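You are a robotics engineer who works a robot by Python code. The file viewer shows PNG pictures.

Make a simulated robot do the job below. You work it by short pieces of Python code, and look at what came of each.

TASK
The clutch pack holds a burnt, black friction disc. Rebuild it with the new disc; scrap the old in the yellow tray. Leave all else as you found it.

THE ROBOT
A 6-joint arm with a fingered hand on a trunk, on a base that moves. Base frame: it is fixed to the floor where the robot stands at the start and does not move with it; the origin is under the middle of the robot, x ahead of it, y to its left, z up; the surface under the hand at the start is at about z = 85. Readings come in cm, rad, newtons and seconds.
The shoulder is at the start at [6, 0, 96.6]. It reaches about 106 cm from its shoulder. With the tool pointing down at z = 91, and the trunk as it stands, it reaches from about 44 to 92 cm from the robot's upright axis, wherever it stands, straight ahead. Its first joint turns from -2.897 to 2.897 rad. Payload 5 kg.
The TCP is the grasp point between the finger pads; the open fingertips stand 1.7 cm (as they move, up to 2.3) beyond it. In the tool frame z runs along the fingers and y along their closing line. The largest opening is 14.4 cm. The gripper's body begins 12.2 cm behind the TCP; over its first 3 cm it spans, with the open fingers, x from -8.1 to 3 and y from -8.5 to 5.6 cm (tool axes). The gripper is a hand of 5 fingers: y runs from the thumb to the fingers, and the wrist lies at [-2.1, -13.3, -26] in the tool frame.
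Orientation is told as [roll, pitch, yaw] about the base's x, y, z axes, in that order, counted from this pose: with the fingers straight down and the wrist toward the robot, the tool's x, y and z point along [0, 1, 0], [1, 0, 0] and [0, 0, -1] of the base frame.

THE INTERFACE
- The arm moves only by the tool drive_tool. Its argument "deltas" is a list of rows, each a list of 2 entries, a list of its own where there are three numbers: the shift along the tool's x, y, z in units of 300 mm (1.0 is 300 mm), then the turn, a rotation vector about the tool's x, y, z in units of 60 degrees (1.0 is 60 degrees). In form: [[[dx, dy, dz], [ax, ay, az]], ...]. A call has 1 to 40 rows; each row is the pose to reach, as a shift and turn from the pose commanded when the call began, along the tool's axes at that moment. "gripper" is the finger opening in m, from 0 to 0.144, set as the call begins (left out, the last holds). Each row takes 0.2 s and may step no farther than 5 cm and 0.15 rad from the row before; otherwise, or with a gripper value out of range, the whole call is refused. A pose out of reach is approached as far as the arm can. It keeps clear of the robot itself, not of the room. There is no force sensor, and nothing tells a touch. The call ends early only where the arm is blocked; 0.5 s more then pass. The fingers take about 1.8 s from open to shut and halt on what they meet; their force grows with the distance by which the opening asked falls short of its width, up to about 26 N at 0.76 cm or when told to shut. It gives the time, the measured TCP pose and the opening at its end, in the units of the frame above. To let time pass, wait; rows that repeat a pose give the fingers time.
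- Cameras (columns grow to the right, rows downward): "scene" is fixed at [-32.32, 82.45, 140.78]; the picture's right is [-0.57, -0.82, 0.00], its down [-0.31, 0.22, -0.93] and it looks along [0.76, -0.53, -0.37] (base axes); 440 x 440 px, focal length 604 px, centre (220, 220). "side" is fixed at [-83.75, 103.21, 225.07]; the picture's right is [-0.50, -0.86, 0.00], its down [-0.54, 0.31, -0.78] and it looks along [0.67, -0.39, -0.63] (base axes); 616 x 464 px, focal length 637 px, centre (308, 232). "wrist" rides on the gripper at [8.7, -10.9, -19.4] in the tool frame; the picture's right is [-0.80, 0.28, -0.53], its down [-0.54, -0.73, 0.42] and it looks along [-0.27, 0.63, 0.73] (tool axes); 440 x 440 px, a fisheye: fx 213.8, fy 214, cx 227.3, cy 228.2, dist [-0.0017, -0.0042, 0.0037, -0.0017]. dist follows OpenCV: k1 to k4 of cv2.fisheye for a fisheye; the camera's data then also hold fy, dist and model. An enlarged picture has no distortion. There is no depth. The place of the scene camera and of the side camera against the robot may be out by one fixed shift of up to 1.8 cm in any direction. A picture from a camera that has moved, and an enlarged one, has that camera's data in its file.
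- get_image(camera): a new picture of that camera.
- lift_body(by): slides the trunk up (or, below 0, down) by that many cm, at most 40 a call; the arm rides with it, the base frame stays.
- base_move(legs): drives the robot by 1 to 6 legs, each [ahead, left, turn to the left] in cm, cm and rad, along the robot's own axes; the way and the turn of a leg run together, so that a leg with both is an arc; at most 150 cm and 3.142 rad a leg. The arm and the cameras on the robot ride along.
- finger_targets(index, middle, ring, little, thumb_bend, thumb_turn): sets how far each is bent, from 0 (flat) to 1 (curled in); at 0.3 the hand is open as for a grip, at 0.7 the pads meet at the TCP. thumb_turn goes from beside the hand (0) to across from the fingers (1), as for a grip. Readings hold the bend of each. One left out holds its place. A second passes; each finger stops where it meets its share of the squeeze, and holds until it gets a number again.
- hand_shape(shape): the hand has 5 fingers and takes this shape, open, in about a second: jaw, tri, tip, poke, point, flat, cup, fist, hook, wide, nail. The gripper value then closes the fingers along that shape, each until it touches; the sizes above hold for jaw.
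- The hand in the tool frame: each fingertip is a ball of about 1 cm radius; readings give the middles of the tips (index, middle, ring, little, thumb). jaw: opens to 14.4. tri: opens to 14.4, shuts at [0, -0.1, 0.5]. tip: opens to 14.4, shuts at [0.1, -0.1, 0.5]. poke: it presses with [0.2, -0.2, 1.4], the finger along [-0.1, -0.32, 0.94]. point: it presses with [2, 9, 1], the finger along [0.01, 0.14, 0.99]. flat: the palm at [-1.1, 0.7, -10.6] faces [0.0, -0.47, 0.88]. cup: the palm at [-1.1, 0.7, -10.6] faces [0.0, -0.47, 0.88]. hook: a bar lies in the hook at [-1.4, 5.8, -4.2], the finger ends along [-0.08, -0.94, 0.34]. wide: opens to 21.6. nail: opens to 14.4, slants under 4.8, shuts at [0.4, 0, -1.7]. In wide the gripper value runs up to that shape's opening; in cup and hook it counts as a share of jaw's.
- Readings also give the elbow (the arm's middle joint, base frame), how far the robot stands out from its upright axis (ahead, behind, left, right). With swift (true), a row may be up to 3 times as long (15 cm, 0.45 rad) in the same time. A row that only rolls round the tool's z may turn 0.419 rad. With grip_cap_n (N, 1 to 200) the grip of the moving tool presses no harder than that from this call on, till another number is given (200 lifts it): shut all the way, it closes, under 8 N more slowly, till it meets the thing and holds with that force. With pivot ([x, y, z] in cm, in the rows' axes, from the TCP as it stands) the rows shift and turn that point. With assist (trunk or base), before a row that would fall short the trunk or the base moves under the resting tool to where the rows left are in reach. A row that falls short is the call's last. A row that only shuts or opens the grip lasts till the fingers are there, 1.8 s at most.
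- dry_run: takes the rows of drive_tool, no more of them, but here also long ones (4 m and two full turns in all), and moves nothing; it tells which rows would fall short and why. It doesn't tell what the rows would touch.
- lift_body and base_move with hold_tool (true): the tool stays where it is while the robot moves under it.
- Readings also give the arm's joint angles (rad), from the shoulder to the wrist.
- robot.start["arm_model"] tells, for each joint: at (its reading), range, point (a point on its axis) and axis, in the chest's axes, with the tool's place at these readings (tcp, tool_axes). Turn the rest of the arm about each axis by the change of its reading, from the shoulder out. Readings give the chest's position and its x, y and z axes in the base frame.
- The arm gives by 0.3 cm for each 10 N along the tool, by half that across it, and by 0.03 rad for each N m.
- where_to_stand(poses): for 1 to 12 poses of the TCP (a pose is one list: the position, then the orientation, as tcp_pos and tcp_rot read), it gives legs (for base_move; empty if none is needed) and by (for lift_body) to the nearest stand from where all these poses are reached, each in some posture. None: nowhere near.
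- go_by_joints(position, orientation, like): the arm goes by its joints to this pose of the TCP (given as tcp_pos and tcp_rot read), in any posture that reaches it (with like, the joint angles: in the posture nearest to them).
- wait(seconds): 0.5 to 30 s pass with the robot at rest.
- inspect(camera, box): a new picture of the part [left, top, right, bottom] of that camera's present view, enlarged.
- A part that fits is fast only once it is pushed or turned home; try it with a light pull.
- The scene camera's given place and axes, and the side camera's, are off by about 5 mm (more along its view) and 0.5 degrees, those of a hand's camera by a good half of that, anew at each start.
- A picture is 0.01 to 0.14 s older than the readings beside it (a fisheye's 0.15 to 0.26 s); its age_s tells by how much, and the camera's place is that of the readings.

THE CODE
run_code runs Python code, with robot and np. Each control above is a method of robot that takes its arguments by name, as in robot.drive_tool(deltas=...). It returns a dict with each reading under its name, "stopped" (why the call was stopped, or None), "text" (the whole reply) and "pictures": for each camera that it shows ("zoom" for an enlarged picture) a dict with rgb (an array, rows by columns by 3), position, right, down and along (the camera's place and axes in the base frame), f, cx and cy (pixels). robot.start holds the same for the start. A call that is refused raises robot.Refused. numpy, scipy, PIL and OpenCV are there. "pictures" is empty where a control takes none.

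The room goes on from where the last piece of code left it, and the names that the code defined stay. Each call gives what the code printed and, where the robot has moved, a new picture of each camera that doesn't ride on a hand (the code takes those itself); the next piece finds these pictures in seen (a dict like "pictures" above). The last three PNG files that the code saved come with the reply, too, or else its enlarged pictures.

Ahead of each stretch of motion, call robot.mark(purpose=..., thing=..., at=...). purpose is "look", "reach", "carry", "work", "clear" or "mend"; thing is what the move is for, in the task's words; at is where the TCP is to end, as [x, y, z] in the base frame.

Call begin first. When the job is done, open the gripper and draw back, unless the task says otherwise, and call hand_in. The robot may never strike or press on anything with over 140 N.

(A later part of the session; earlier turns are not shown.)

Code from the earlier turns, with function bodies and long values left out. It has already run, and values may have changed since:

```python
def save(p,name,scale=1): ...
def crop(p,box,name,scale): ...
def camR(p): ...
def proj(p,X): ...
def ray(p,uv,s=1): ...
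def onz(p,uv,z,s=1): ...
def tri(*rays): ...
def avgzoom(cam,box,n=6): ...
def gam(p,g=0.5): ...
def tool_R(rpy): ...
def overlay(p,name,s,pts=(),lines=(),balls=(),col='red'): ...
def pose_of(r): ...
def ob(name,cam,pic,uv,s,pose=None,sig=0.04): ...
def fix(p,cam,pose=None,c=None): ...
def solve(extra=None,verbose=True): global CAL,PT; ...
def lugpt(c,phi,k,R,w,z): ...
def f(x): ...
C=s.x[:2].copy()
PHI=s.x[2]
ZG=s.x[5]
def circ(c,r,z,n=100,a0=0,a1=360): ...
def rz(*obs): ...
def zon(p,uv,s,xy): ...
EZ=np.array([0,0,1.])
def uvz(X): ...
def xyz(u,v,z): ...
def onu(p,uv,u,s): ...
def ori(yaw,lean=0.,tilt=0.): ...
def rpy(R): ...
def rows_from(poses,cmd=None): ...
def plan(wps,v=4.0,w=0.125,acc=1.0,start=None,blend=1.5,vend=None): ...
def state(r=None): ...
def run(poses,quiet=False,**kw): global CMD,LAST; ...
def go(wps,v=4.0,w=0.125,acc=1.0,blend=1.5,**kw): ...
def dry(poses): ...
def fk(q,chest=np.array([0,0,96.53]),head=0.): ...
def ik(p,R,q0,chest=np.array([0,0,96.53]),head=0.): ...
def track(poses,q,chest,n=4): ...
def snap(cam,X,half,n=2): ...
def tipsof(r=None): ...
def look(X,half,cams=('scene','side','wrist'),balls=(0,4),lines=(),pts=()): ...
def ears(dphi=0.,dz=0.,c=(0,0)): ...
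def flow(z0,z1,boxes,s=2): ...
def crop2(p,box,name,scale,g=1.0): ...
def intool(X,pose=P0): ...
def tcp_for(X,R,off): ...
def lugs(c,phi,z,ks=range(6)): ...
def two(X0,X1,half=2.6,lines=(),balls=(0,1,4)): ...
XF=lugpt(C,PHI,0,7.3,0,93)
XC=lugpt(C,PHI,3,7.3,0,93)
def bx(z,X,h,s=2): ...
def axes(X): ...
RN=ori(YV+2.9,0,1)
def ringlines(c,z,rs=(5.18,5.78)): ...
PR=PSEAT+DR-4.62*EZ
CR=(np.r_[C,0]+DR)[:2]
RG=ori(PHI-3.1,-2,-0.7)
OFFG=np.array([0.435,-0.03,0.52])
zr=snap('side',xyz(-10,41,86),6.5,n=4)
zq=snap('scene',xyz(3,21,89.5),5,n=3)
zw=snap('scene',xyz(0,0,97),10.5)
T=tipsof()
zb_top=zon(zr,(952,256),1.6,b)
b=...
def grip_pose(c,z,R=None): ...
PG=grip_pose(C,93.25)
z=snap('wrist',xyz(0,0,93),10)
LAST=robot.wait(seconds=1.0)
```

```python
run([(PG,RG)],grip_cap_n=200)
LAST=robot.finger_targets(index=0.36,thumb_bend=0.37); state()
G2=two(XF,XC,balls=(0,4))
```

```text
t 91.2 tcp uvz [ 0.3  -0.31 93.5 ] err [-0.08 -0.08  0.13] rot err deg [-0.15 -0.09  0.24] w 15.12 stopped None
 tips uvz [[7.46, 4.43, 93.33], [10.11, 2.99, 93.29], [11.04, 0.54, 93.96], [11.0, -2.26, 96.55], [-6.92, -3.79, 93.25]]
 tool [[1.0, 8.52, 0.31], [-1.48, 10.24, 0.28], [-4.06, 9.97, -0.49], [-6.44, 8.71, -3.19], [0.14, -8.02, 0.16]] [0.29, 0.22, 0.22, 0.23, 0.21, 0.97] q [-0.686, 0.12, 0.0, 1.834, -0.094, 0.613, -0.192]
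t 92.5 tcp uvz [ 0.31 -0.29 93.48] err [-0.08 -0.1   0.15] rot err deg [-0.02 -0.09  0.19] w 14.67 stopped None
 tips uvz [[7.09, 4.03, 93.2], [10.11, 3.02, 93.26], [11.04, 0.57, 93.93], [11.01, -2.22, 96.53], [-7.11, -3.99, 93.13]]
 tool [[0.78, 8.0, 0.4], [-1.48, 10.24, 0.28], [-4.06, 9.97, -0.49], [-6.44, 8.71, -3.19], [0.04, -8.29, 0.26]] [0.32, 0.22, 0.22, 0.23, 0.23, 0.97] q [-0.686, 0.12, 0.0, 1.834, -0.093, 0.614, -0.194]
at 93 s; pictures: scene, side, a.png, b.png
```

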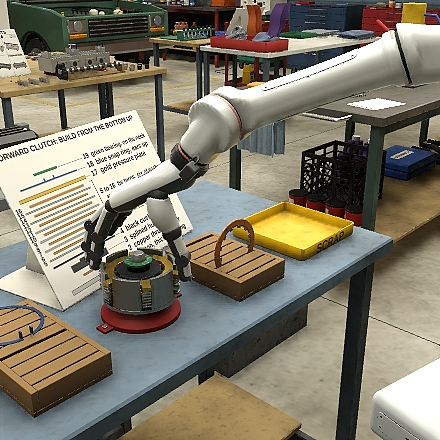

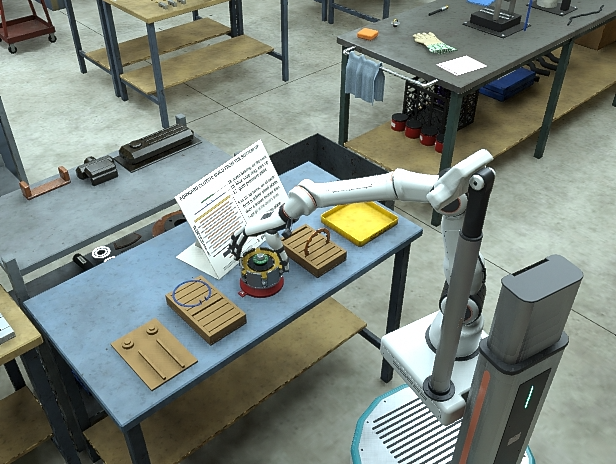

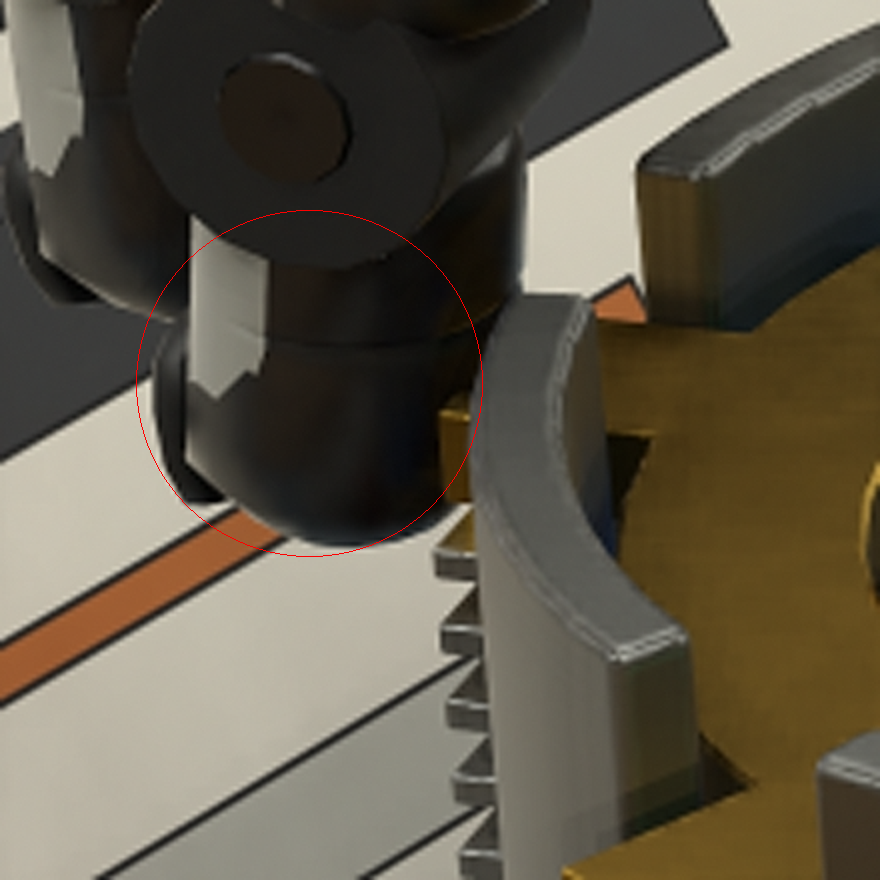

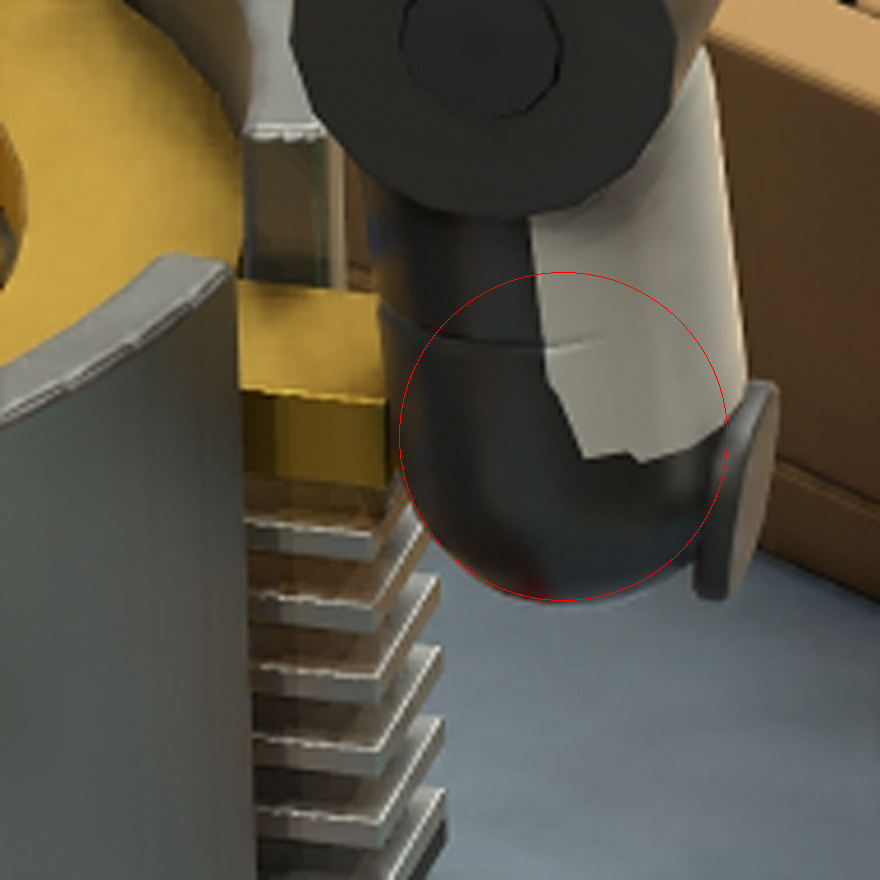

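```python
CG=xyz(-6.2,41,0); robot.mark(purpose='carry',thing='gold pressure plate',at=list(grip_pose(CG,87.05)))
go([(PG+1.8*EZ,RG,0.7)],acc=0.5)
z=snap('scene',xyz(0,0,94.5),10); overlay(z,'a.png',2,lines=lugs(C,PHI,ZG+1.8))
z=snap('side',xyz(0,0,94.5),8); overlay(z,'b.png',1.6,lines=lugs(C,PHI,ZG+1.8))
```

```text
t 93.7 tcp uvz [ 0.27 -0.37 95.6 ] err [-0.04 -0.03 -0.17] rot err deg [-0.08  0.01  0.19] w 14.53 stopped None
 tips uvz [[6.67, 3.67, 95.24], [10.07, 2.94, 95.4], [11.0, 0.49, 96.07], [10.96, -2.3, 98.67], [-7.24, -4.09, 95.35]]
 tool [[0.7, 7.53, 0.48], [-1.48, 10.24, 0.28], [-4.06, 9.97, -0.49], [-6.44, 8.71, -3.19], [0.06, -8.39, 0.14]] [0.34, 0.22, 0.22, 0.23, 0.35, 0.97] q [-0.684, 0.106, 0.0, 1.803, -0.112, 0.665, -0.201]
at 94 s; pictures: scene, side, a.png, b.png
```

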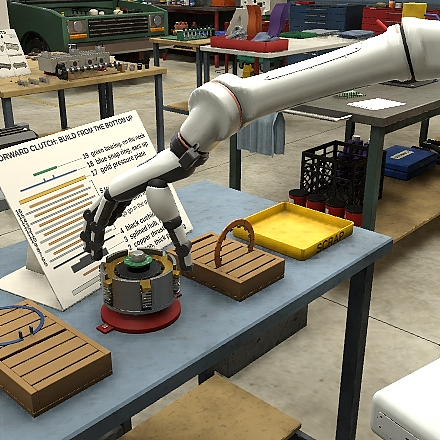

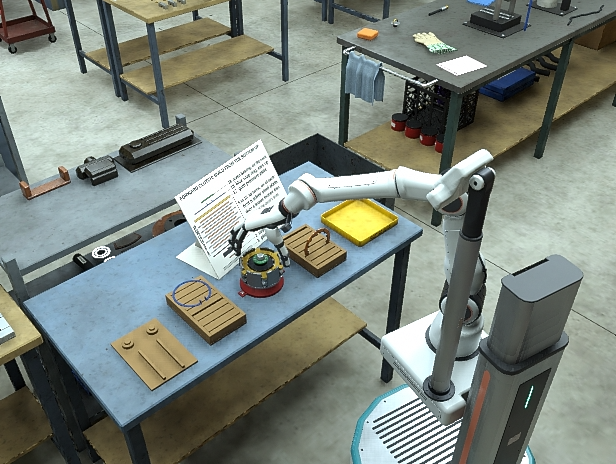

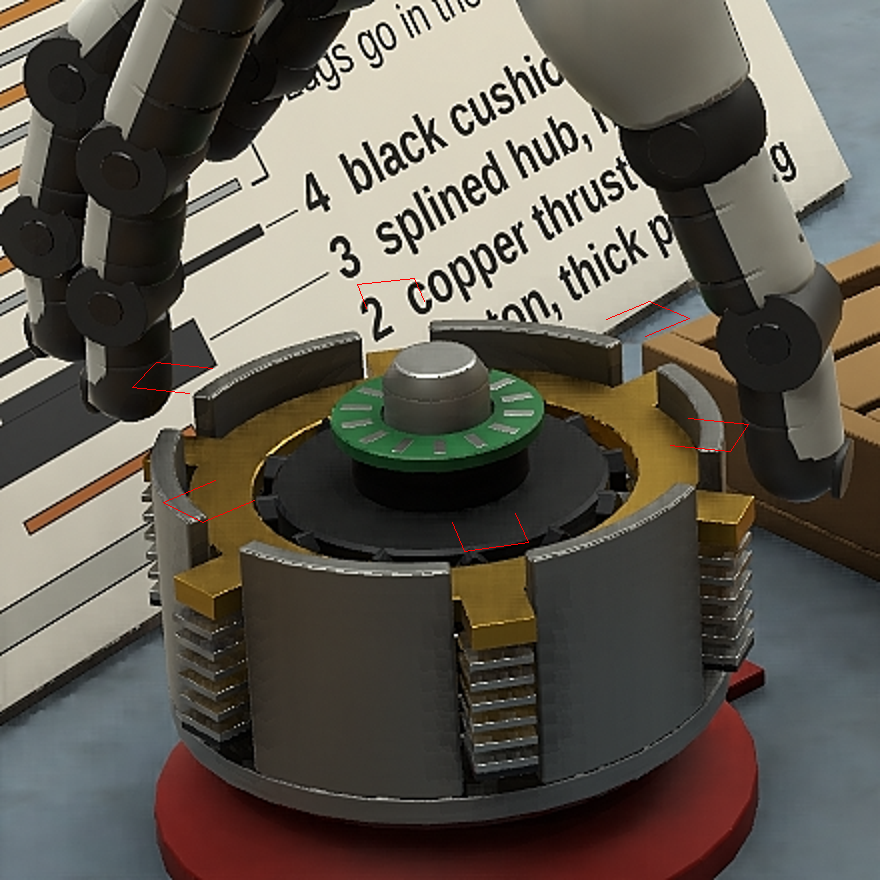

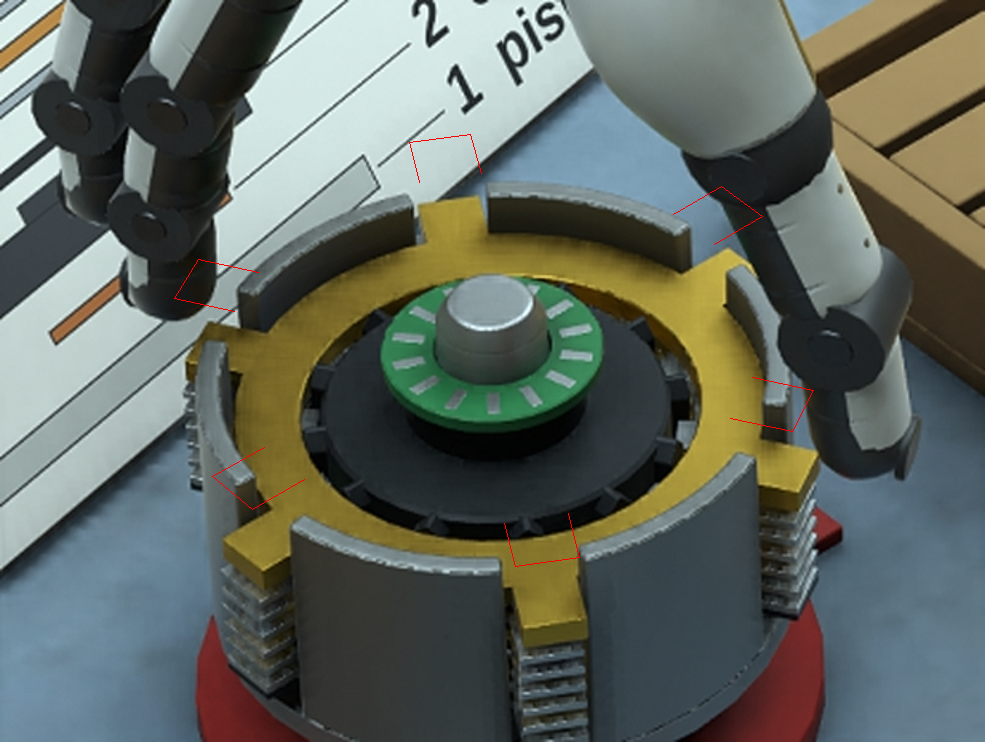

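```python
robot.mark(purpose='mend',thing='gold pressure plate: regrip its lugs',at=list(PG))
LAST=robot.finger_targets(index=0.27,thumb_bend=0.27); state()
PG=grip_pose(C,93.32)
go([(PG,RG,1.0)],acc=0.6)
LAST=robot.finger_targets(index=0.55,thumb_bend=0.6); state()
G2=two(XF,XC,balls=(0,4))
```

```text
t 95.0 tcp uvz [ 0.28 -0.37 95.58] err [-0.05 -0.02 -0.15] rot err deg [-0.08  0.01  0.19] w 15.21 stopped None
 tips uvz [[7.14, 4.13, 95.32], [10.08, 2.94, 95.38], [11.01, 0.49, 96.05], [10.97, -2.3, 98.65], [-7.31, -4.22, 95.38]]
 tool [[0.9, 8.15, 0.4], [-1.48, 10.24, 0.28], [-4.06, 9.97, -0.49], [-6.44, 8.71, -3.19], [-0.02, -8.51, 0.09]] [0.29, 0.22, 0.22, 0.23, 0.28, 0.97] q [-0.684, 0.106, 0.0, 1.803, -0.11, 0.665, -0.202]
t 95.9 tcp uvz [ 0.37 -0.49 93.69] err [-0.15  0.1   0.01] rot err deg [ 0.08 -0.17  0.13] w 15.27 stopped None
 tips uvz [[7.23, 4.01, 93.4], [10.18, 2.83, 93.45], [11.11, 0.38, 94.13], [11.08, -2.41, 96.73], [-7.31, -4.37, 93.36]]
 tool [[0.9, 8.15, 0.4], [-1.48, 10.24, 0.28], [-4.06, 9.97, -0.49], [-6.44, 8.71, -3.19], [0.01, -8.61, 0.25]] [0.29, 0.22, 0.22, 0.23, 0.26, 0.97] q [-0.681, 0.122, 0.0, 1.829, -0.091, 0.62, -0.201]
t 97.0 tcp uvz [ 0.37 -0.84 93.98] err [-0.14  0.45 -0.28] rot err deg [-0.08  0.01  0.36] w 14.29 stopped None
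 tips uvz [[7.09, 3.93, 93.63], [10.18, 2.44, 93.78], [11.1, -0.01, 94.45], [11.06, -2.81, 97.05], [-6.67, -3.97, 93.5]]
 tool [[1.23, 8.14, 0.5], [-1.48, 10.24, 0.28], [-4.06, 9.97, -0.49], [-6.44, 8.71, -3.19], [0.34, -7.7, 0.39]] [0.3, 0.22, 0.22, 0.23, 0.14, 0.97] q [-0.681, 0.117, 0.0, 1.831, -0.094, 0.62, -0.195]
at 97 s; pictures: scene, side, a.png, b.png
```

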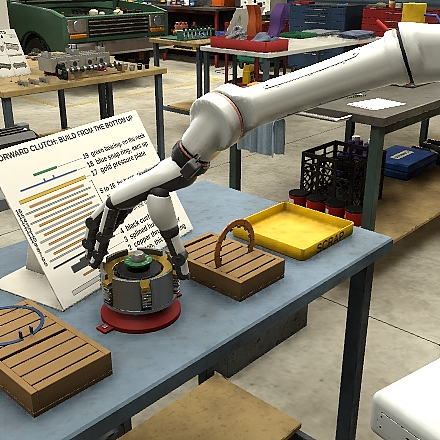

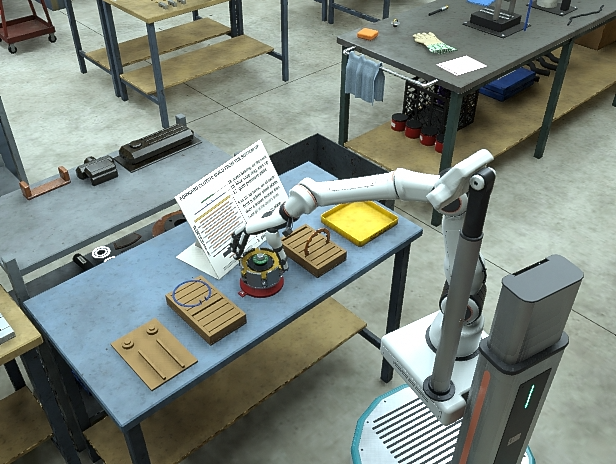

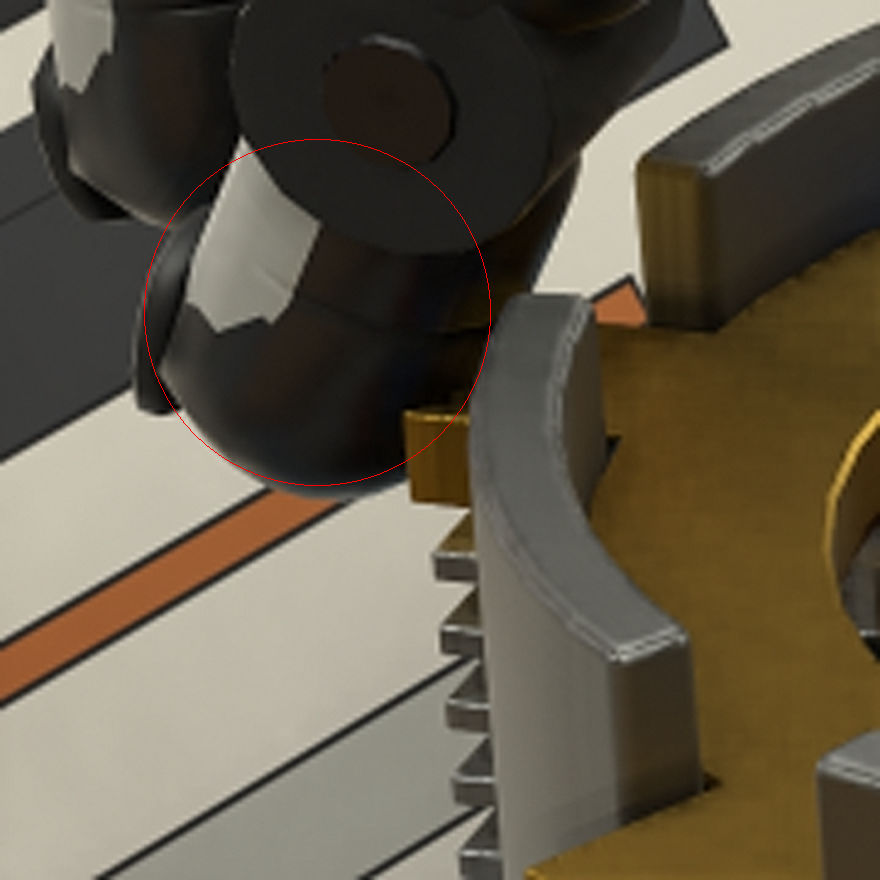

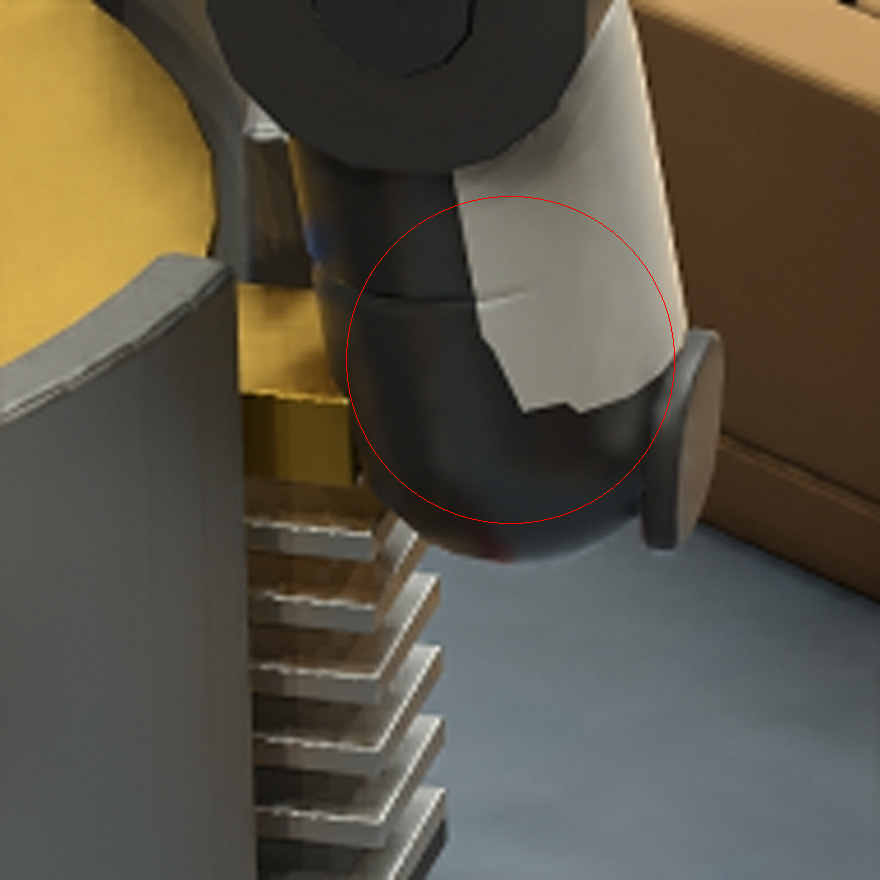

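```python
LAST=robot.hand_shape(shape='wide')
run([(PG,RG)],gripper=0.151)
z0=two(XF,XC,balls=(0,4))
run([(PG,RG)]*2,gripper=0.134)
G2=two(XF,XC,balls=(0,4))
z=snap('wrist',xyz(0,0,93),10); save(z,'c.png',2)
```

```text
t 100.2 tcp uvz [ 0.36 -0.55 93.77] err [-0.13  0.16 -0.07] rot err deg [-0.05 -0.17  0.13] w 14.96 stopped None
 tips uvz [[7.66, 4.12, 93.58], [8.6, 2.0, 93.39], [9.79, -0.16, 93.83], [10.57, -2.29, 96.38], [-7.43, -4.5, 93.6]]
 tool [[0.86, 8.62, 0.31], [-1.47, 8.5, 0.41], [-3.91, 8.59, -0.12], [-6.07, 8.35, -2.75], [0.0, -8.74, 0.08]] [0.28, 0.29, 0.29, 0.28, 0.36, 0.97] q [-0.682, 0.12, 0.0, 1.829, -0.093, 0.62, -0.199]
t 101.7 tcp uvz [ 0.45 -0.55 94.13] err [-0.23  0.16 -0.43] rot err deg [-0.18  0.09  0.3 ] w 13.5 stopped None
 tips uvz [[7.27, 3.87, 93.76], [7.69, 1.4, 93.58], [8.79, -0.66, 94.11], [9.68, -2.79, 96.23], [-6.62, -4.06, 93.62]]
 tool [[0.87, 8.07, 0.52], [-1.53, 7.33, 0.6], [-3.85, 7.4, -0.01], [-6.07, 7.27, -2.22], [0.03, -7.9, 0.39]] [0.3, 0.35, 0.35, 0.36, 0.26, 0.98] q [-0.682, 0.117, 0.0, 1.831, -0.093, 0.616, -0.194]
at 102 s; pictures: scene, side, a.png, b.png, c.png
```

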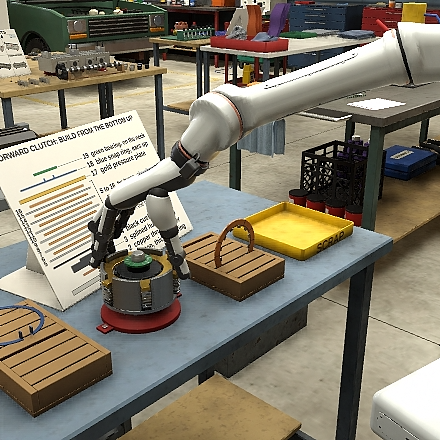

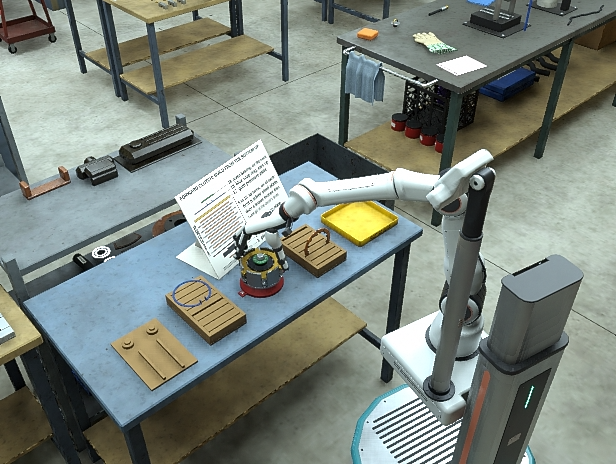

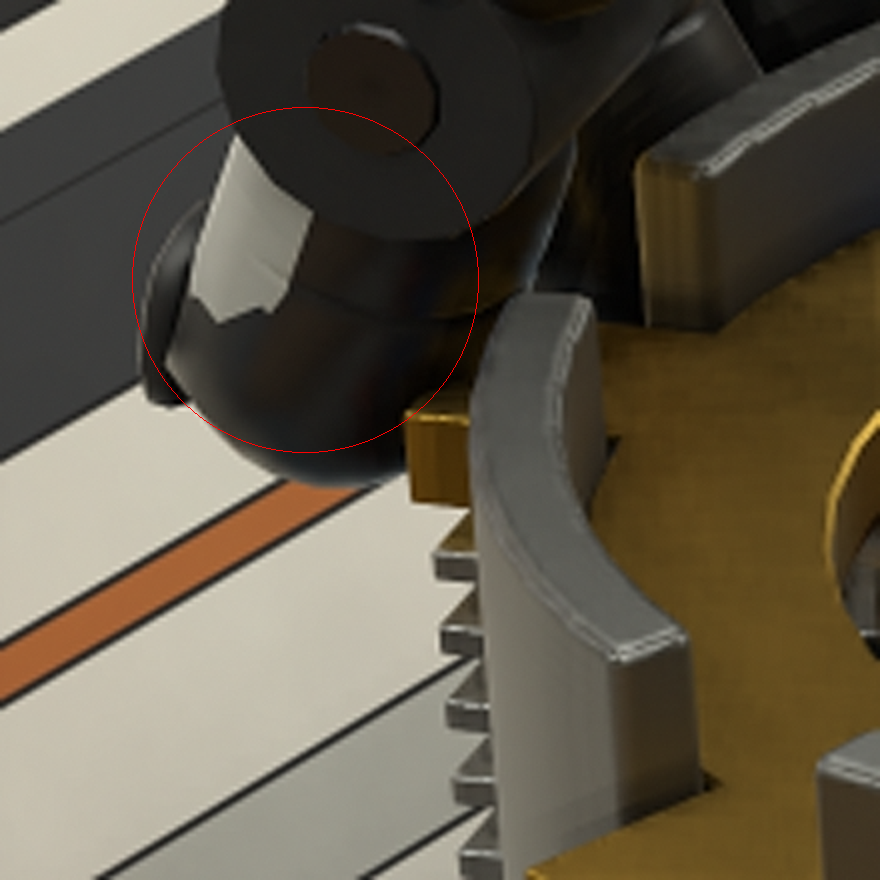

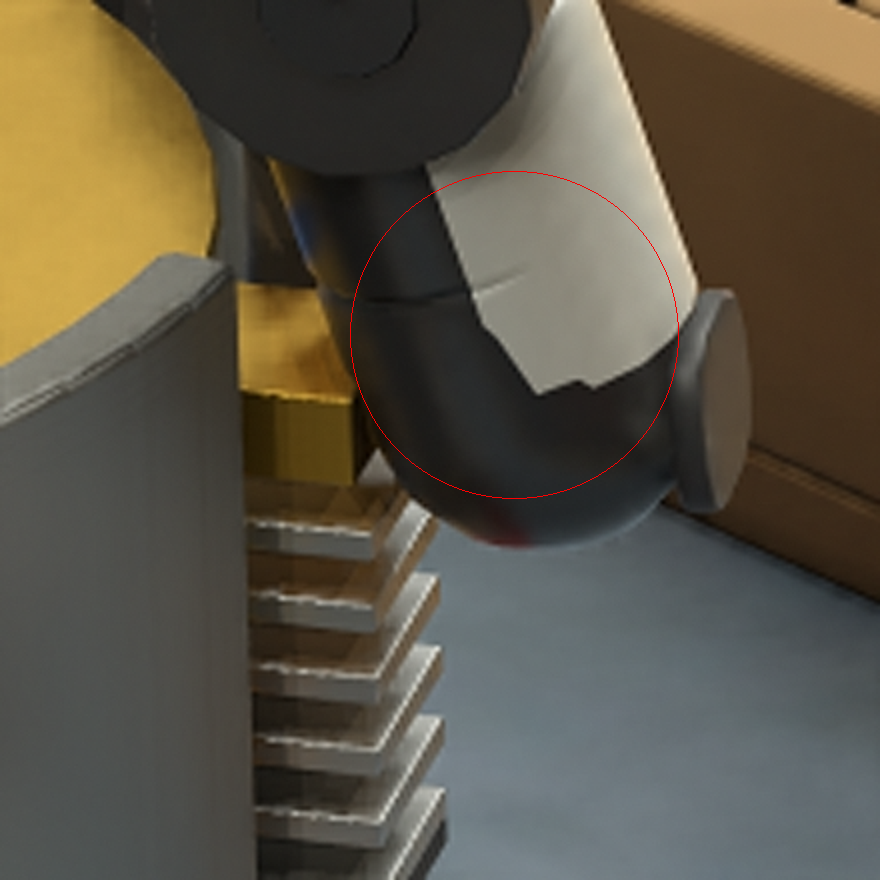

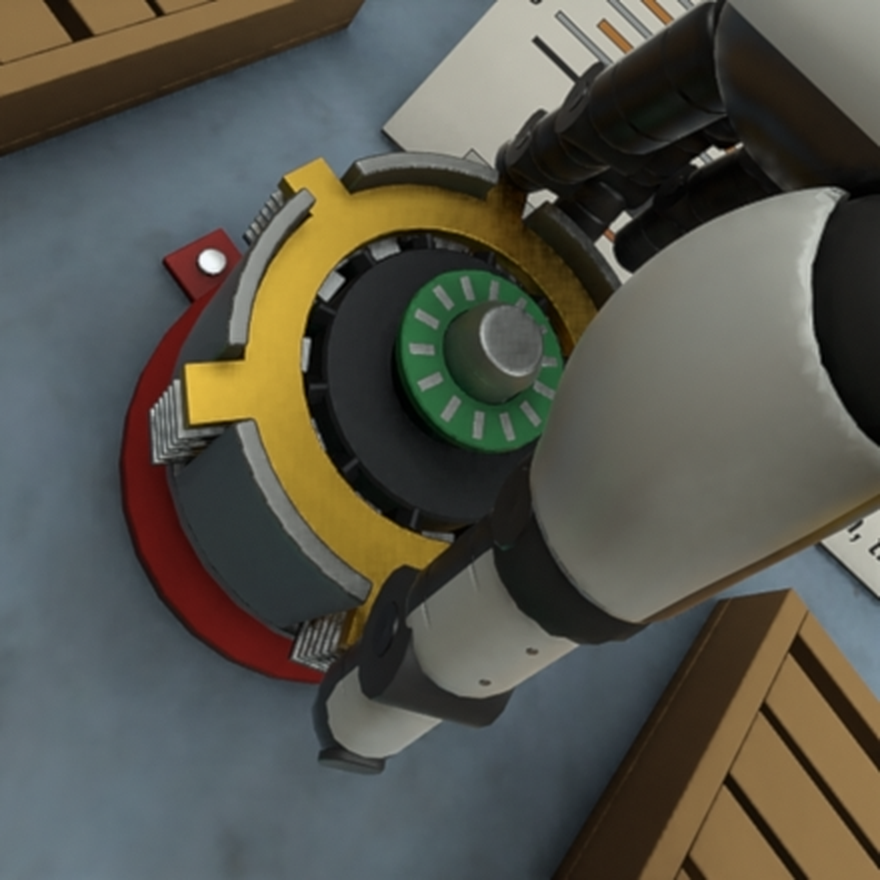

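```python
robot.mark(purpose='carry',thing='gold pressure plate',at=list(grip_pose(CG,87.05)))
go([(PG+2.0*EZ,RG,0.7)],acc=0.5)
z=snap('scene',xyz(0,0,94.5),10); overlay(z,'a.png',2,lines=lugs(C,PHI,ZG+1.8))
z=snap('side',xyz(0,0,94.5),8); overlay(z,'b.png',1.6,lines=lugs(C,PHI,ZG+1.8))
```

```text
t 103.0 tcp uvz [ 0.27 -0.41 95.77] err [-0.04  0.02 -0.07] rot err deg [-0.13 -0.14  0.19] w 13.37 stopped None
 tips uvz [[6.13, 3.5, 95.02], [7.69, 1.7, 95.22], [8.94, -0.39, 95.74], [9.96, -2.47, 98.05], [-6.59, -3.94, 95.26]]
 tool [[0.81, 6.98, 0.86], [-1.49, 7.57, 0.58], [-3.9, 7.74, -0.03], [-6.12, 7.74, -2.43], [-0.07, -7.72, 0.42]] [0.34, 0.33, 0.33, 0.33, 0.34, 0.98] q [-0.682, 0.106, 0.0, 1.796, -0.112, 0.674, -0.206]
at 103 s; pictures: scene, side, a.png, b.png
```

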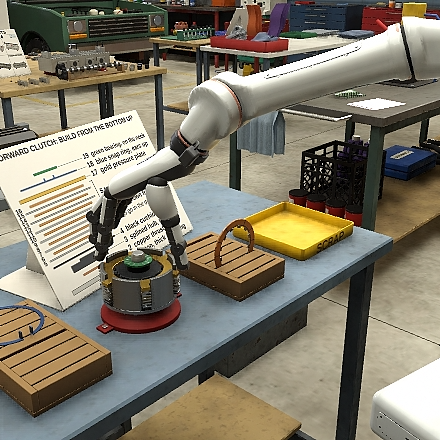

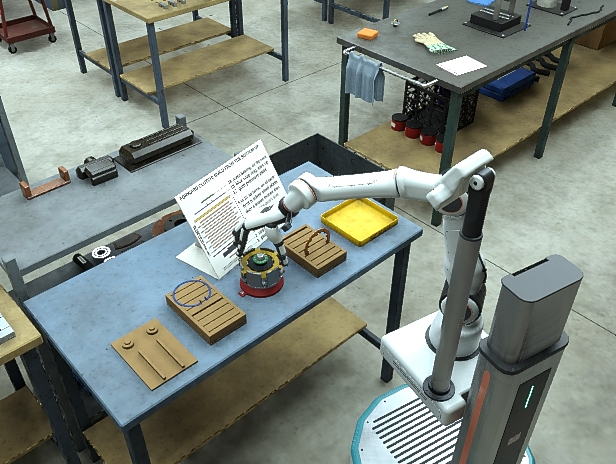

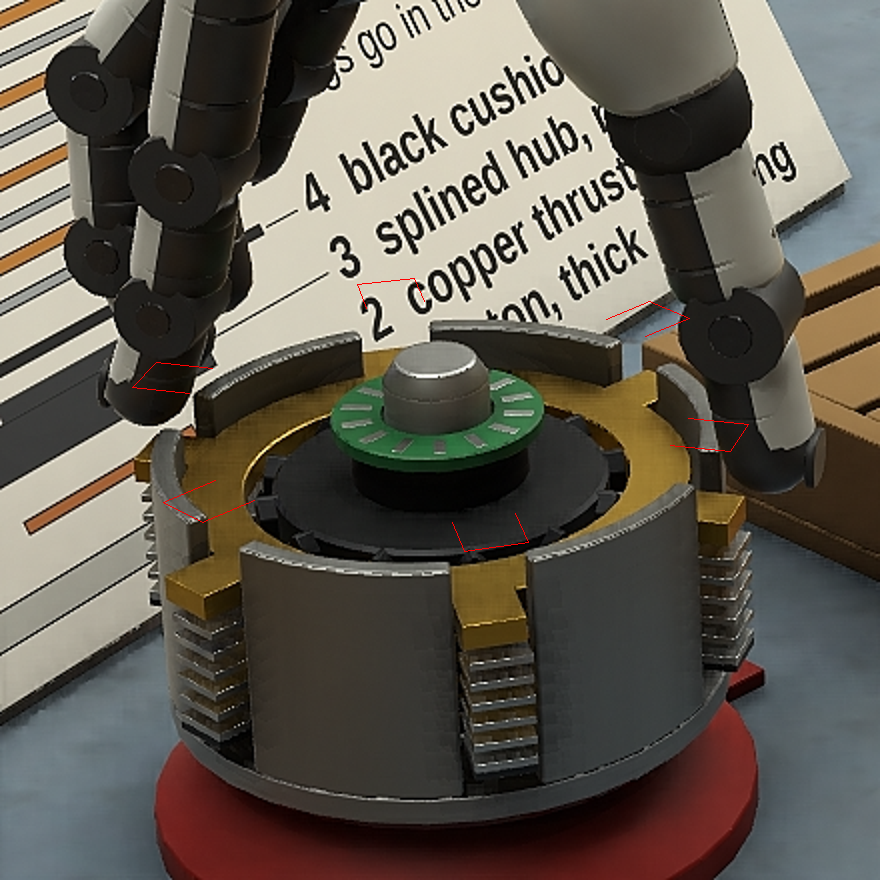

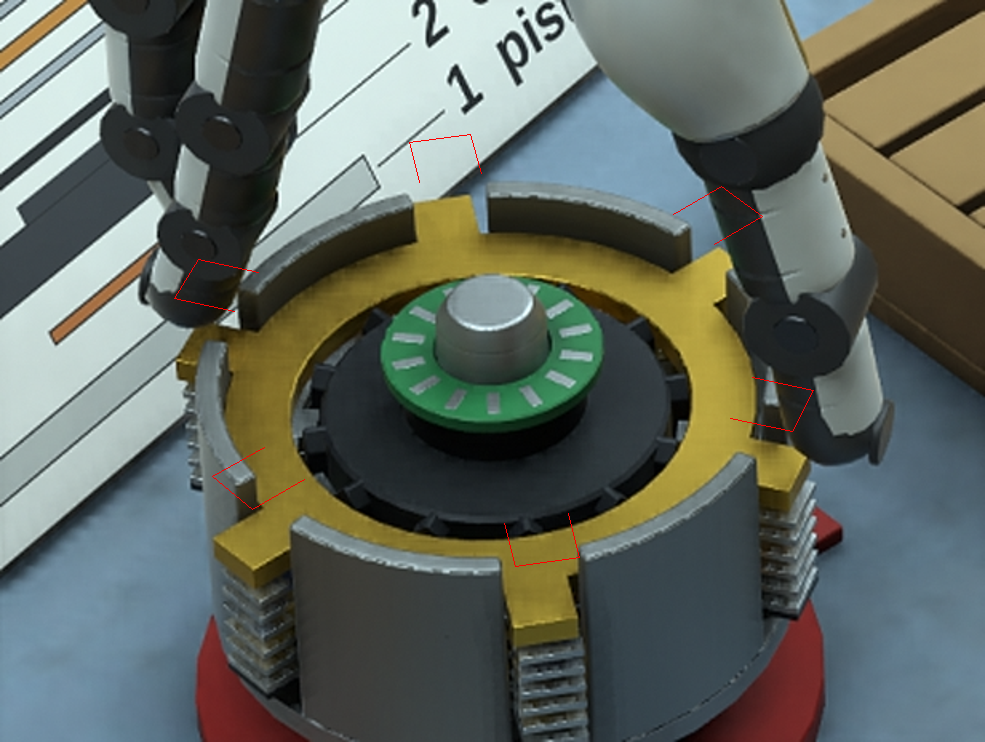

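```python
robot.mark(purpose='mend',thing='gold pressure plate: regrip with upright fingertips',at=list(PG))
save(z0[1],'c.png',2)
run([(PG+2.0*EZ,RG)]*2,gripper=0.168)
T=tipsof()
z=snap('scene',xyz(0,0,97),12); overlay(z,'a.png',2,balls=[(T[i],1) for i in (0,1,4)])
z=snap('scene',T[4]+1.5*EZ,3.5); overlay(z,'b.png',2,balls=[(T[4],1)],lines=[np.array([T[4],T[4]+3*EZ])])
```

```text
t 104.3 tcp uvz [ 0.26 -0.42 95.74] err [-0.03  0.02 -0.04] rot err deg [-0.13 -0.14  0.19] w 16.72 stopped None
 tips uvz [[8.19, 4.6, 96.18], [9.42, 2.38, 95.97], [10.48, 0.48, 96.41], [10.85, -1.91, 98.79], [-8.09, -4.67, 96.1]]
 tool [[0.91, 9.34, -0.3], [-1.63, 9.44, -0.19], [-3.79, 9.53, -0.71], [-6.0, 8.81, -3.18], [-0.01, -9.37, -0.46]] [0.26, 0.26, 0.25, 0.22, 0.03, 0.97] q [-0.684, 0.106, 0.0, 1.796, -0.112, 0.674, -0.206]
at 104 s; pictures: scene, side, c.png, a.png, b.png
```

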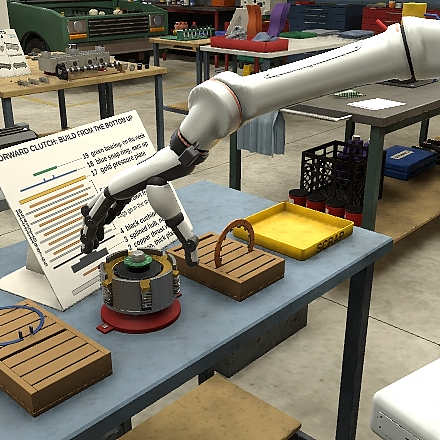

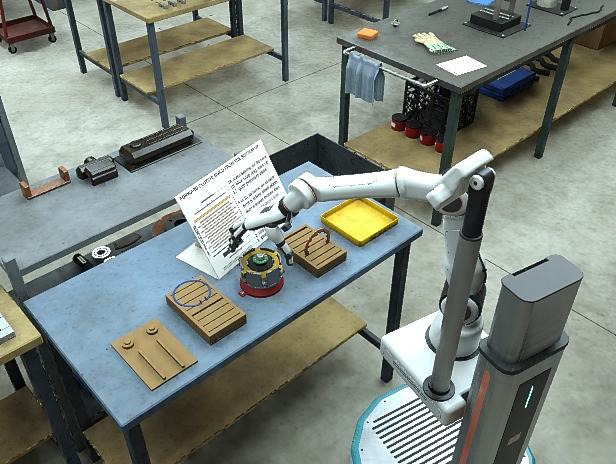

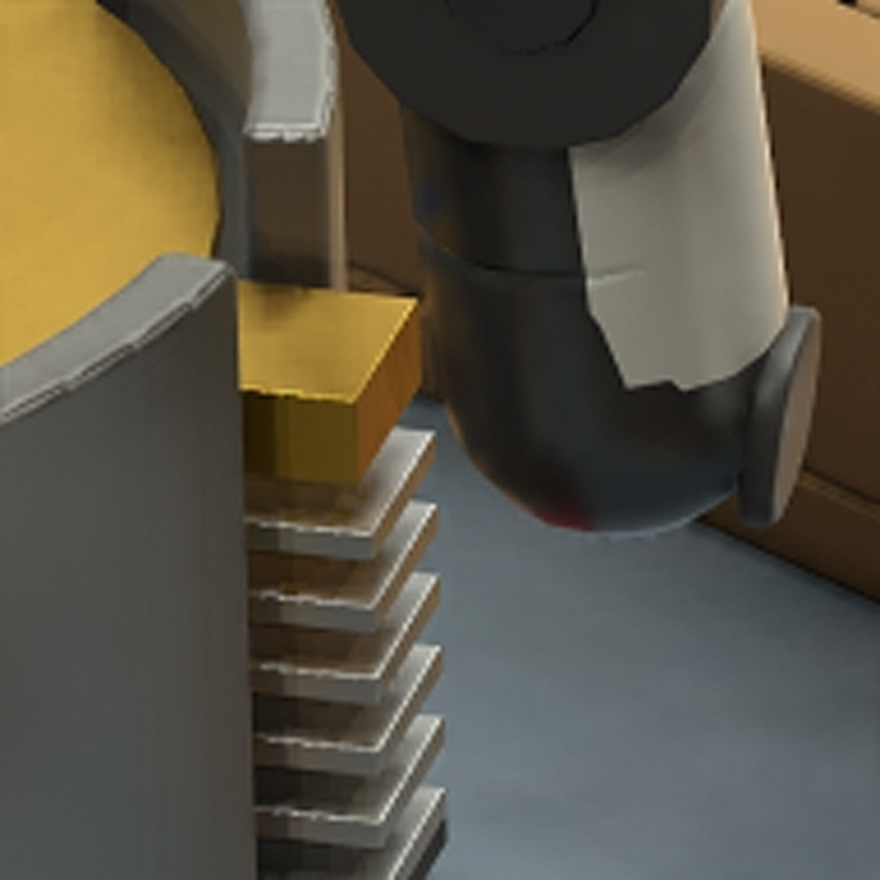

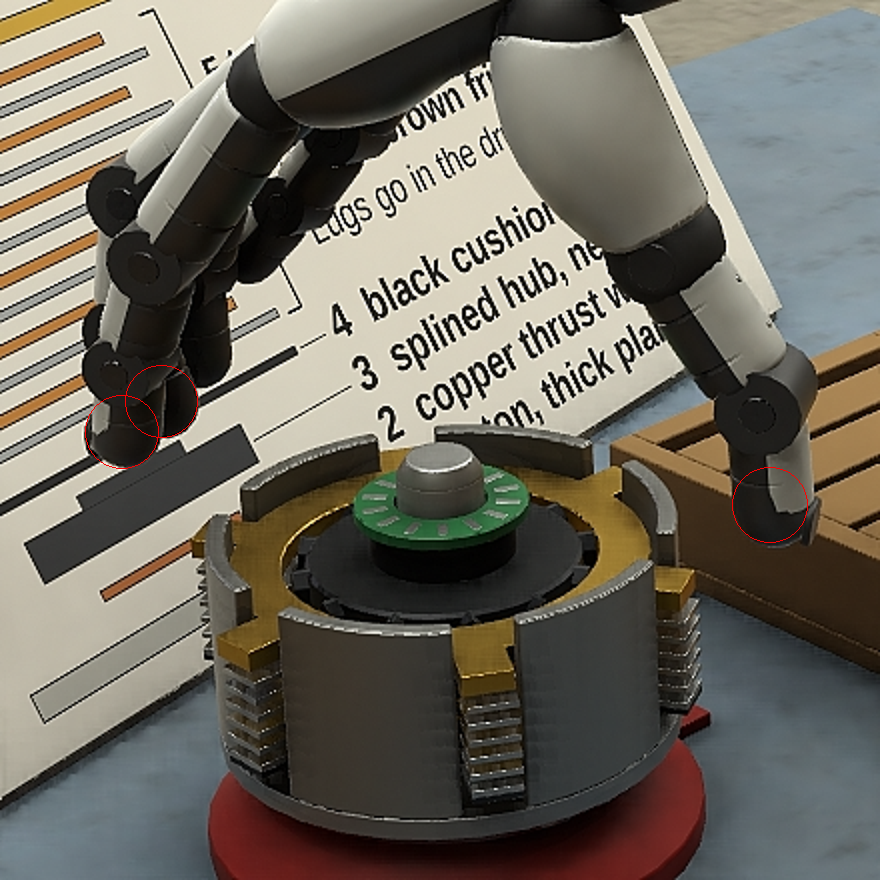

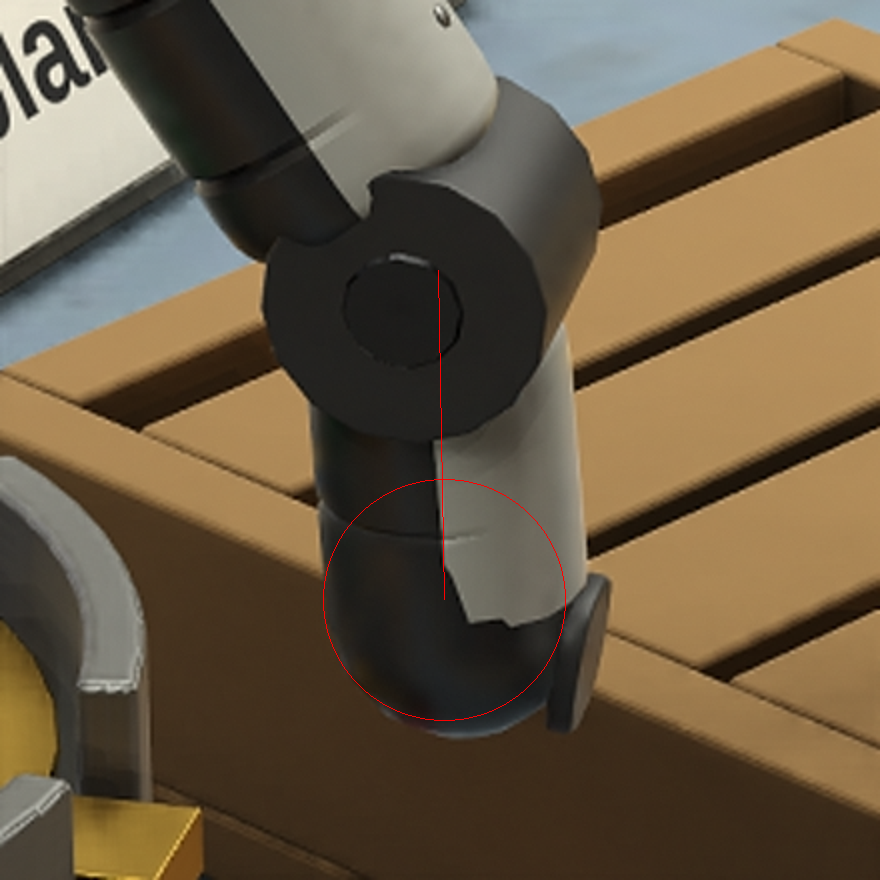

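```python
def gripframe(th,vf,phi,lean=0.):
    "orientation and centre offset for thumb tip th and finger-pair centre vf (tool frame)"
    th=np.array(th,float); vf=np.array(vf,float); d=vf-th
    ey=d/np.linalg.norm(d); ex=np.array([np.cos(np.radians(lean)),0,np.sin(np.radians(-lean))]); ex-=ey*(ex@ey); ex/=np.linalg.norm(ex); ez=np.cross(ex,ey)
    return ori(phi)@np.array([ex,ey,ez]), th+d*8.04/15.92
RG,OFFG=gripframe((0,-9.57,-0.6),(-0.4,6.3,0.55),PHI); print(rpy(RG),OFFG)
def dirv(phi): return np.array([np.cos(np.radians(phi)),np.sin(np.radians(phi)),0])
go([(grip_pose(C,95.8)-0.35*dirv(PHI),RG,1.0)],acc=0.6,gripper=0.172)
LAST=robot.finger_targets(index=0.39,middle=0.39); state()
def fingers_look(extra=()):
    T=tipsof()
    z1=snap('scene',(T[0]+T[1])/2+1.0*EZ,3.5); overlay(gam(z1,0.7),'a.png',2,balls=[(T[0],1),(T[1],1)],lines=[np.array([T[0],T[0]+3*EZ])]+list(extra))
    z2=snap('scene',T[4]+1.0*EZ,3.5); overlay(z2,'b.png',2,balls=[(T[4],1)],lines=[np.array([T[4],T[4]+3*EZ])]+list(extra))
    z3=snap('wrist',(T[0]+T[1])/2,5); overlay(gam(z3,0.7),'c.png',2,balls=[(T[0],1),(T[1],1)],lines=list(extra))
    return z1,z2,z3
F0=fingers_look(lugs(C,PHI,ZG,[0]))
```

```text
[-0.   -0.07  0.77] [-0.2  -1.56 -0.02]
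t 105.6 tcp uvz [ 0.94  0.65 96.02] err [-0.02  0.16 -0.25] rot err deg [-0.14 -0.11  0.27] w 17.12 stopped None
 tips uvz [[8.72, 6.4, 97.1], [9.9, 4.2, 97.08], [11.14, 2.26, 97.49], [11.74, 0.08, 100.19], [-7.38, -4.37, 95.77]]
 tool [[0.87, 9.69, -0.38], [-1.62, 9.55, -0.38], [-3.92, 9.64, -0.79], [-6.09, 9.21, -3.53], [0.03, -9.71, -0.45]] [0.25, 0.25, 0.24, 0.18, 0.0, 1.0] q [-0.695, 0.105, 0.0, 1.815, -0.047, 0.588, -0.291]
t 106.8 tcp uvz [ 0.94  0.63 96.02] err [-0.03  0.18 -0.25] rot err deg [-0.2  -0.21  0.38] w 14.81 stopped None
 tips uvz [[6.07, 4.81, 95.95], [7.33, 2.77, 95.94], [11.15, 2.22, 97.47], [11.75, 0.03, 100.16], [-7.39, -4.38, 95.78]]
 tool [[0.92, 6.53, 0.54], [-1.48, 6.55, 0.54], [-3.92, 9.64, -0.79], [-6.09, 9.21, -3.53], [0.03, -9.71, -0.45]] [0.39, 0.39, 0.24, 0.18, 0.0, 1.0] q [-0.695, 0.105, 0.0, 1.815, -0.045, 0.588, -0.291]
at 107 s; pictures: scene, side, a.png, b.png, c.png
```

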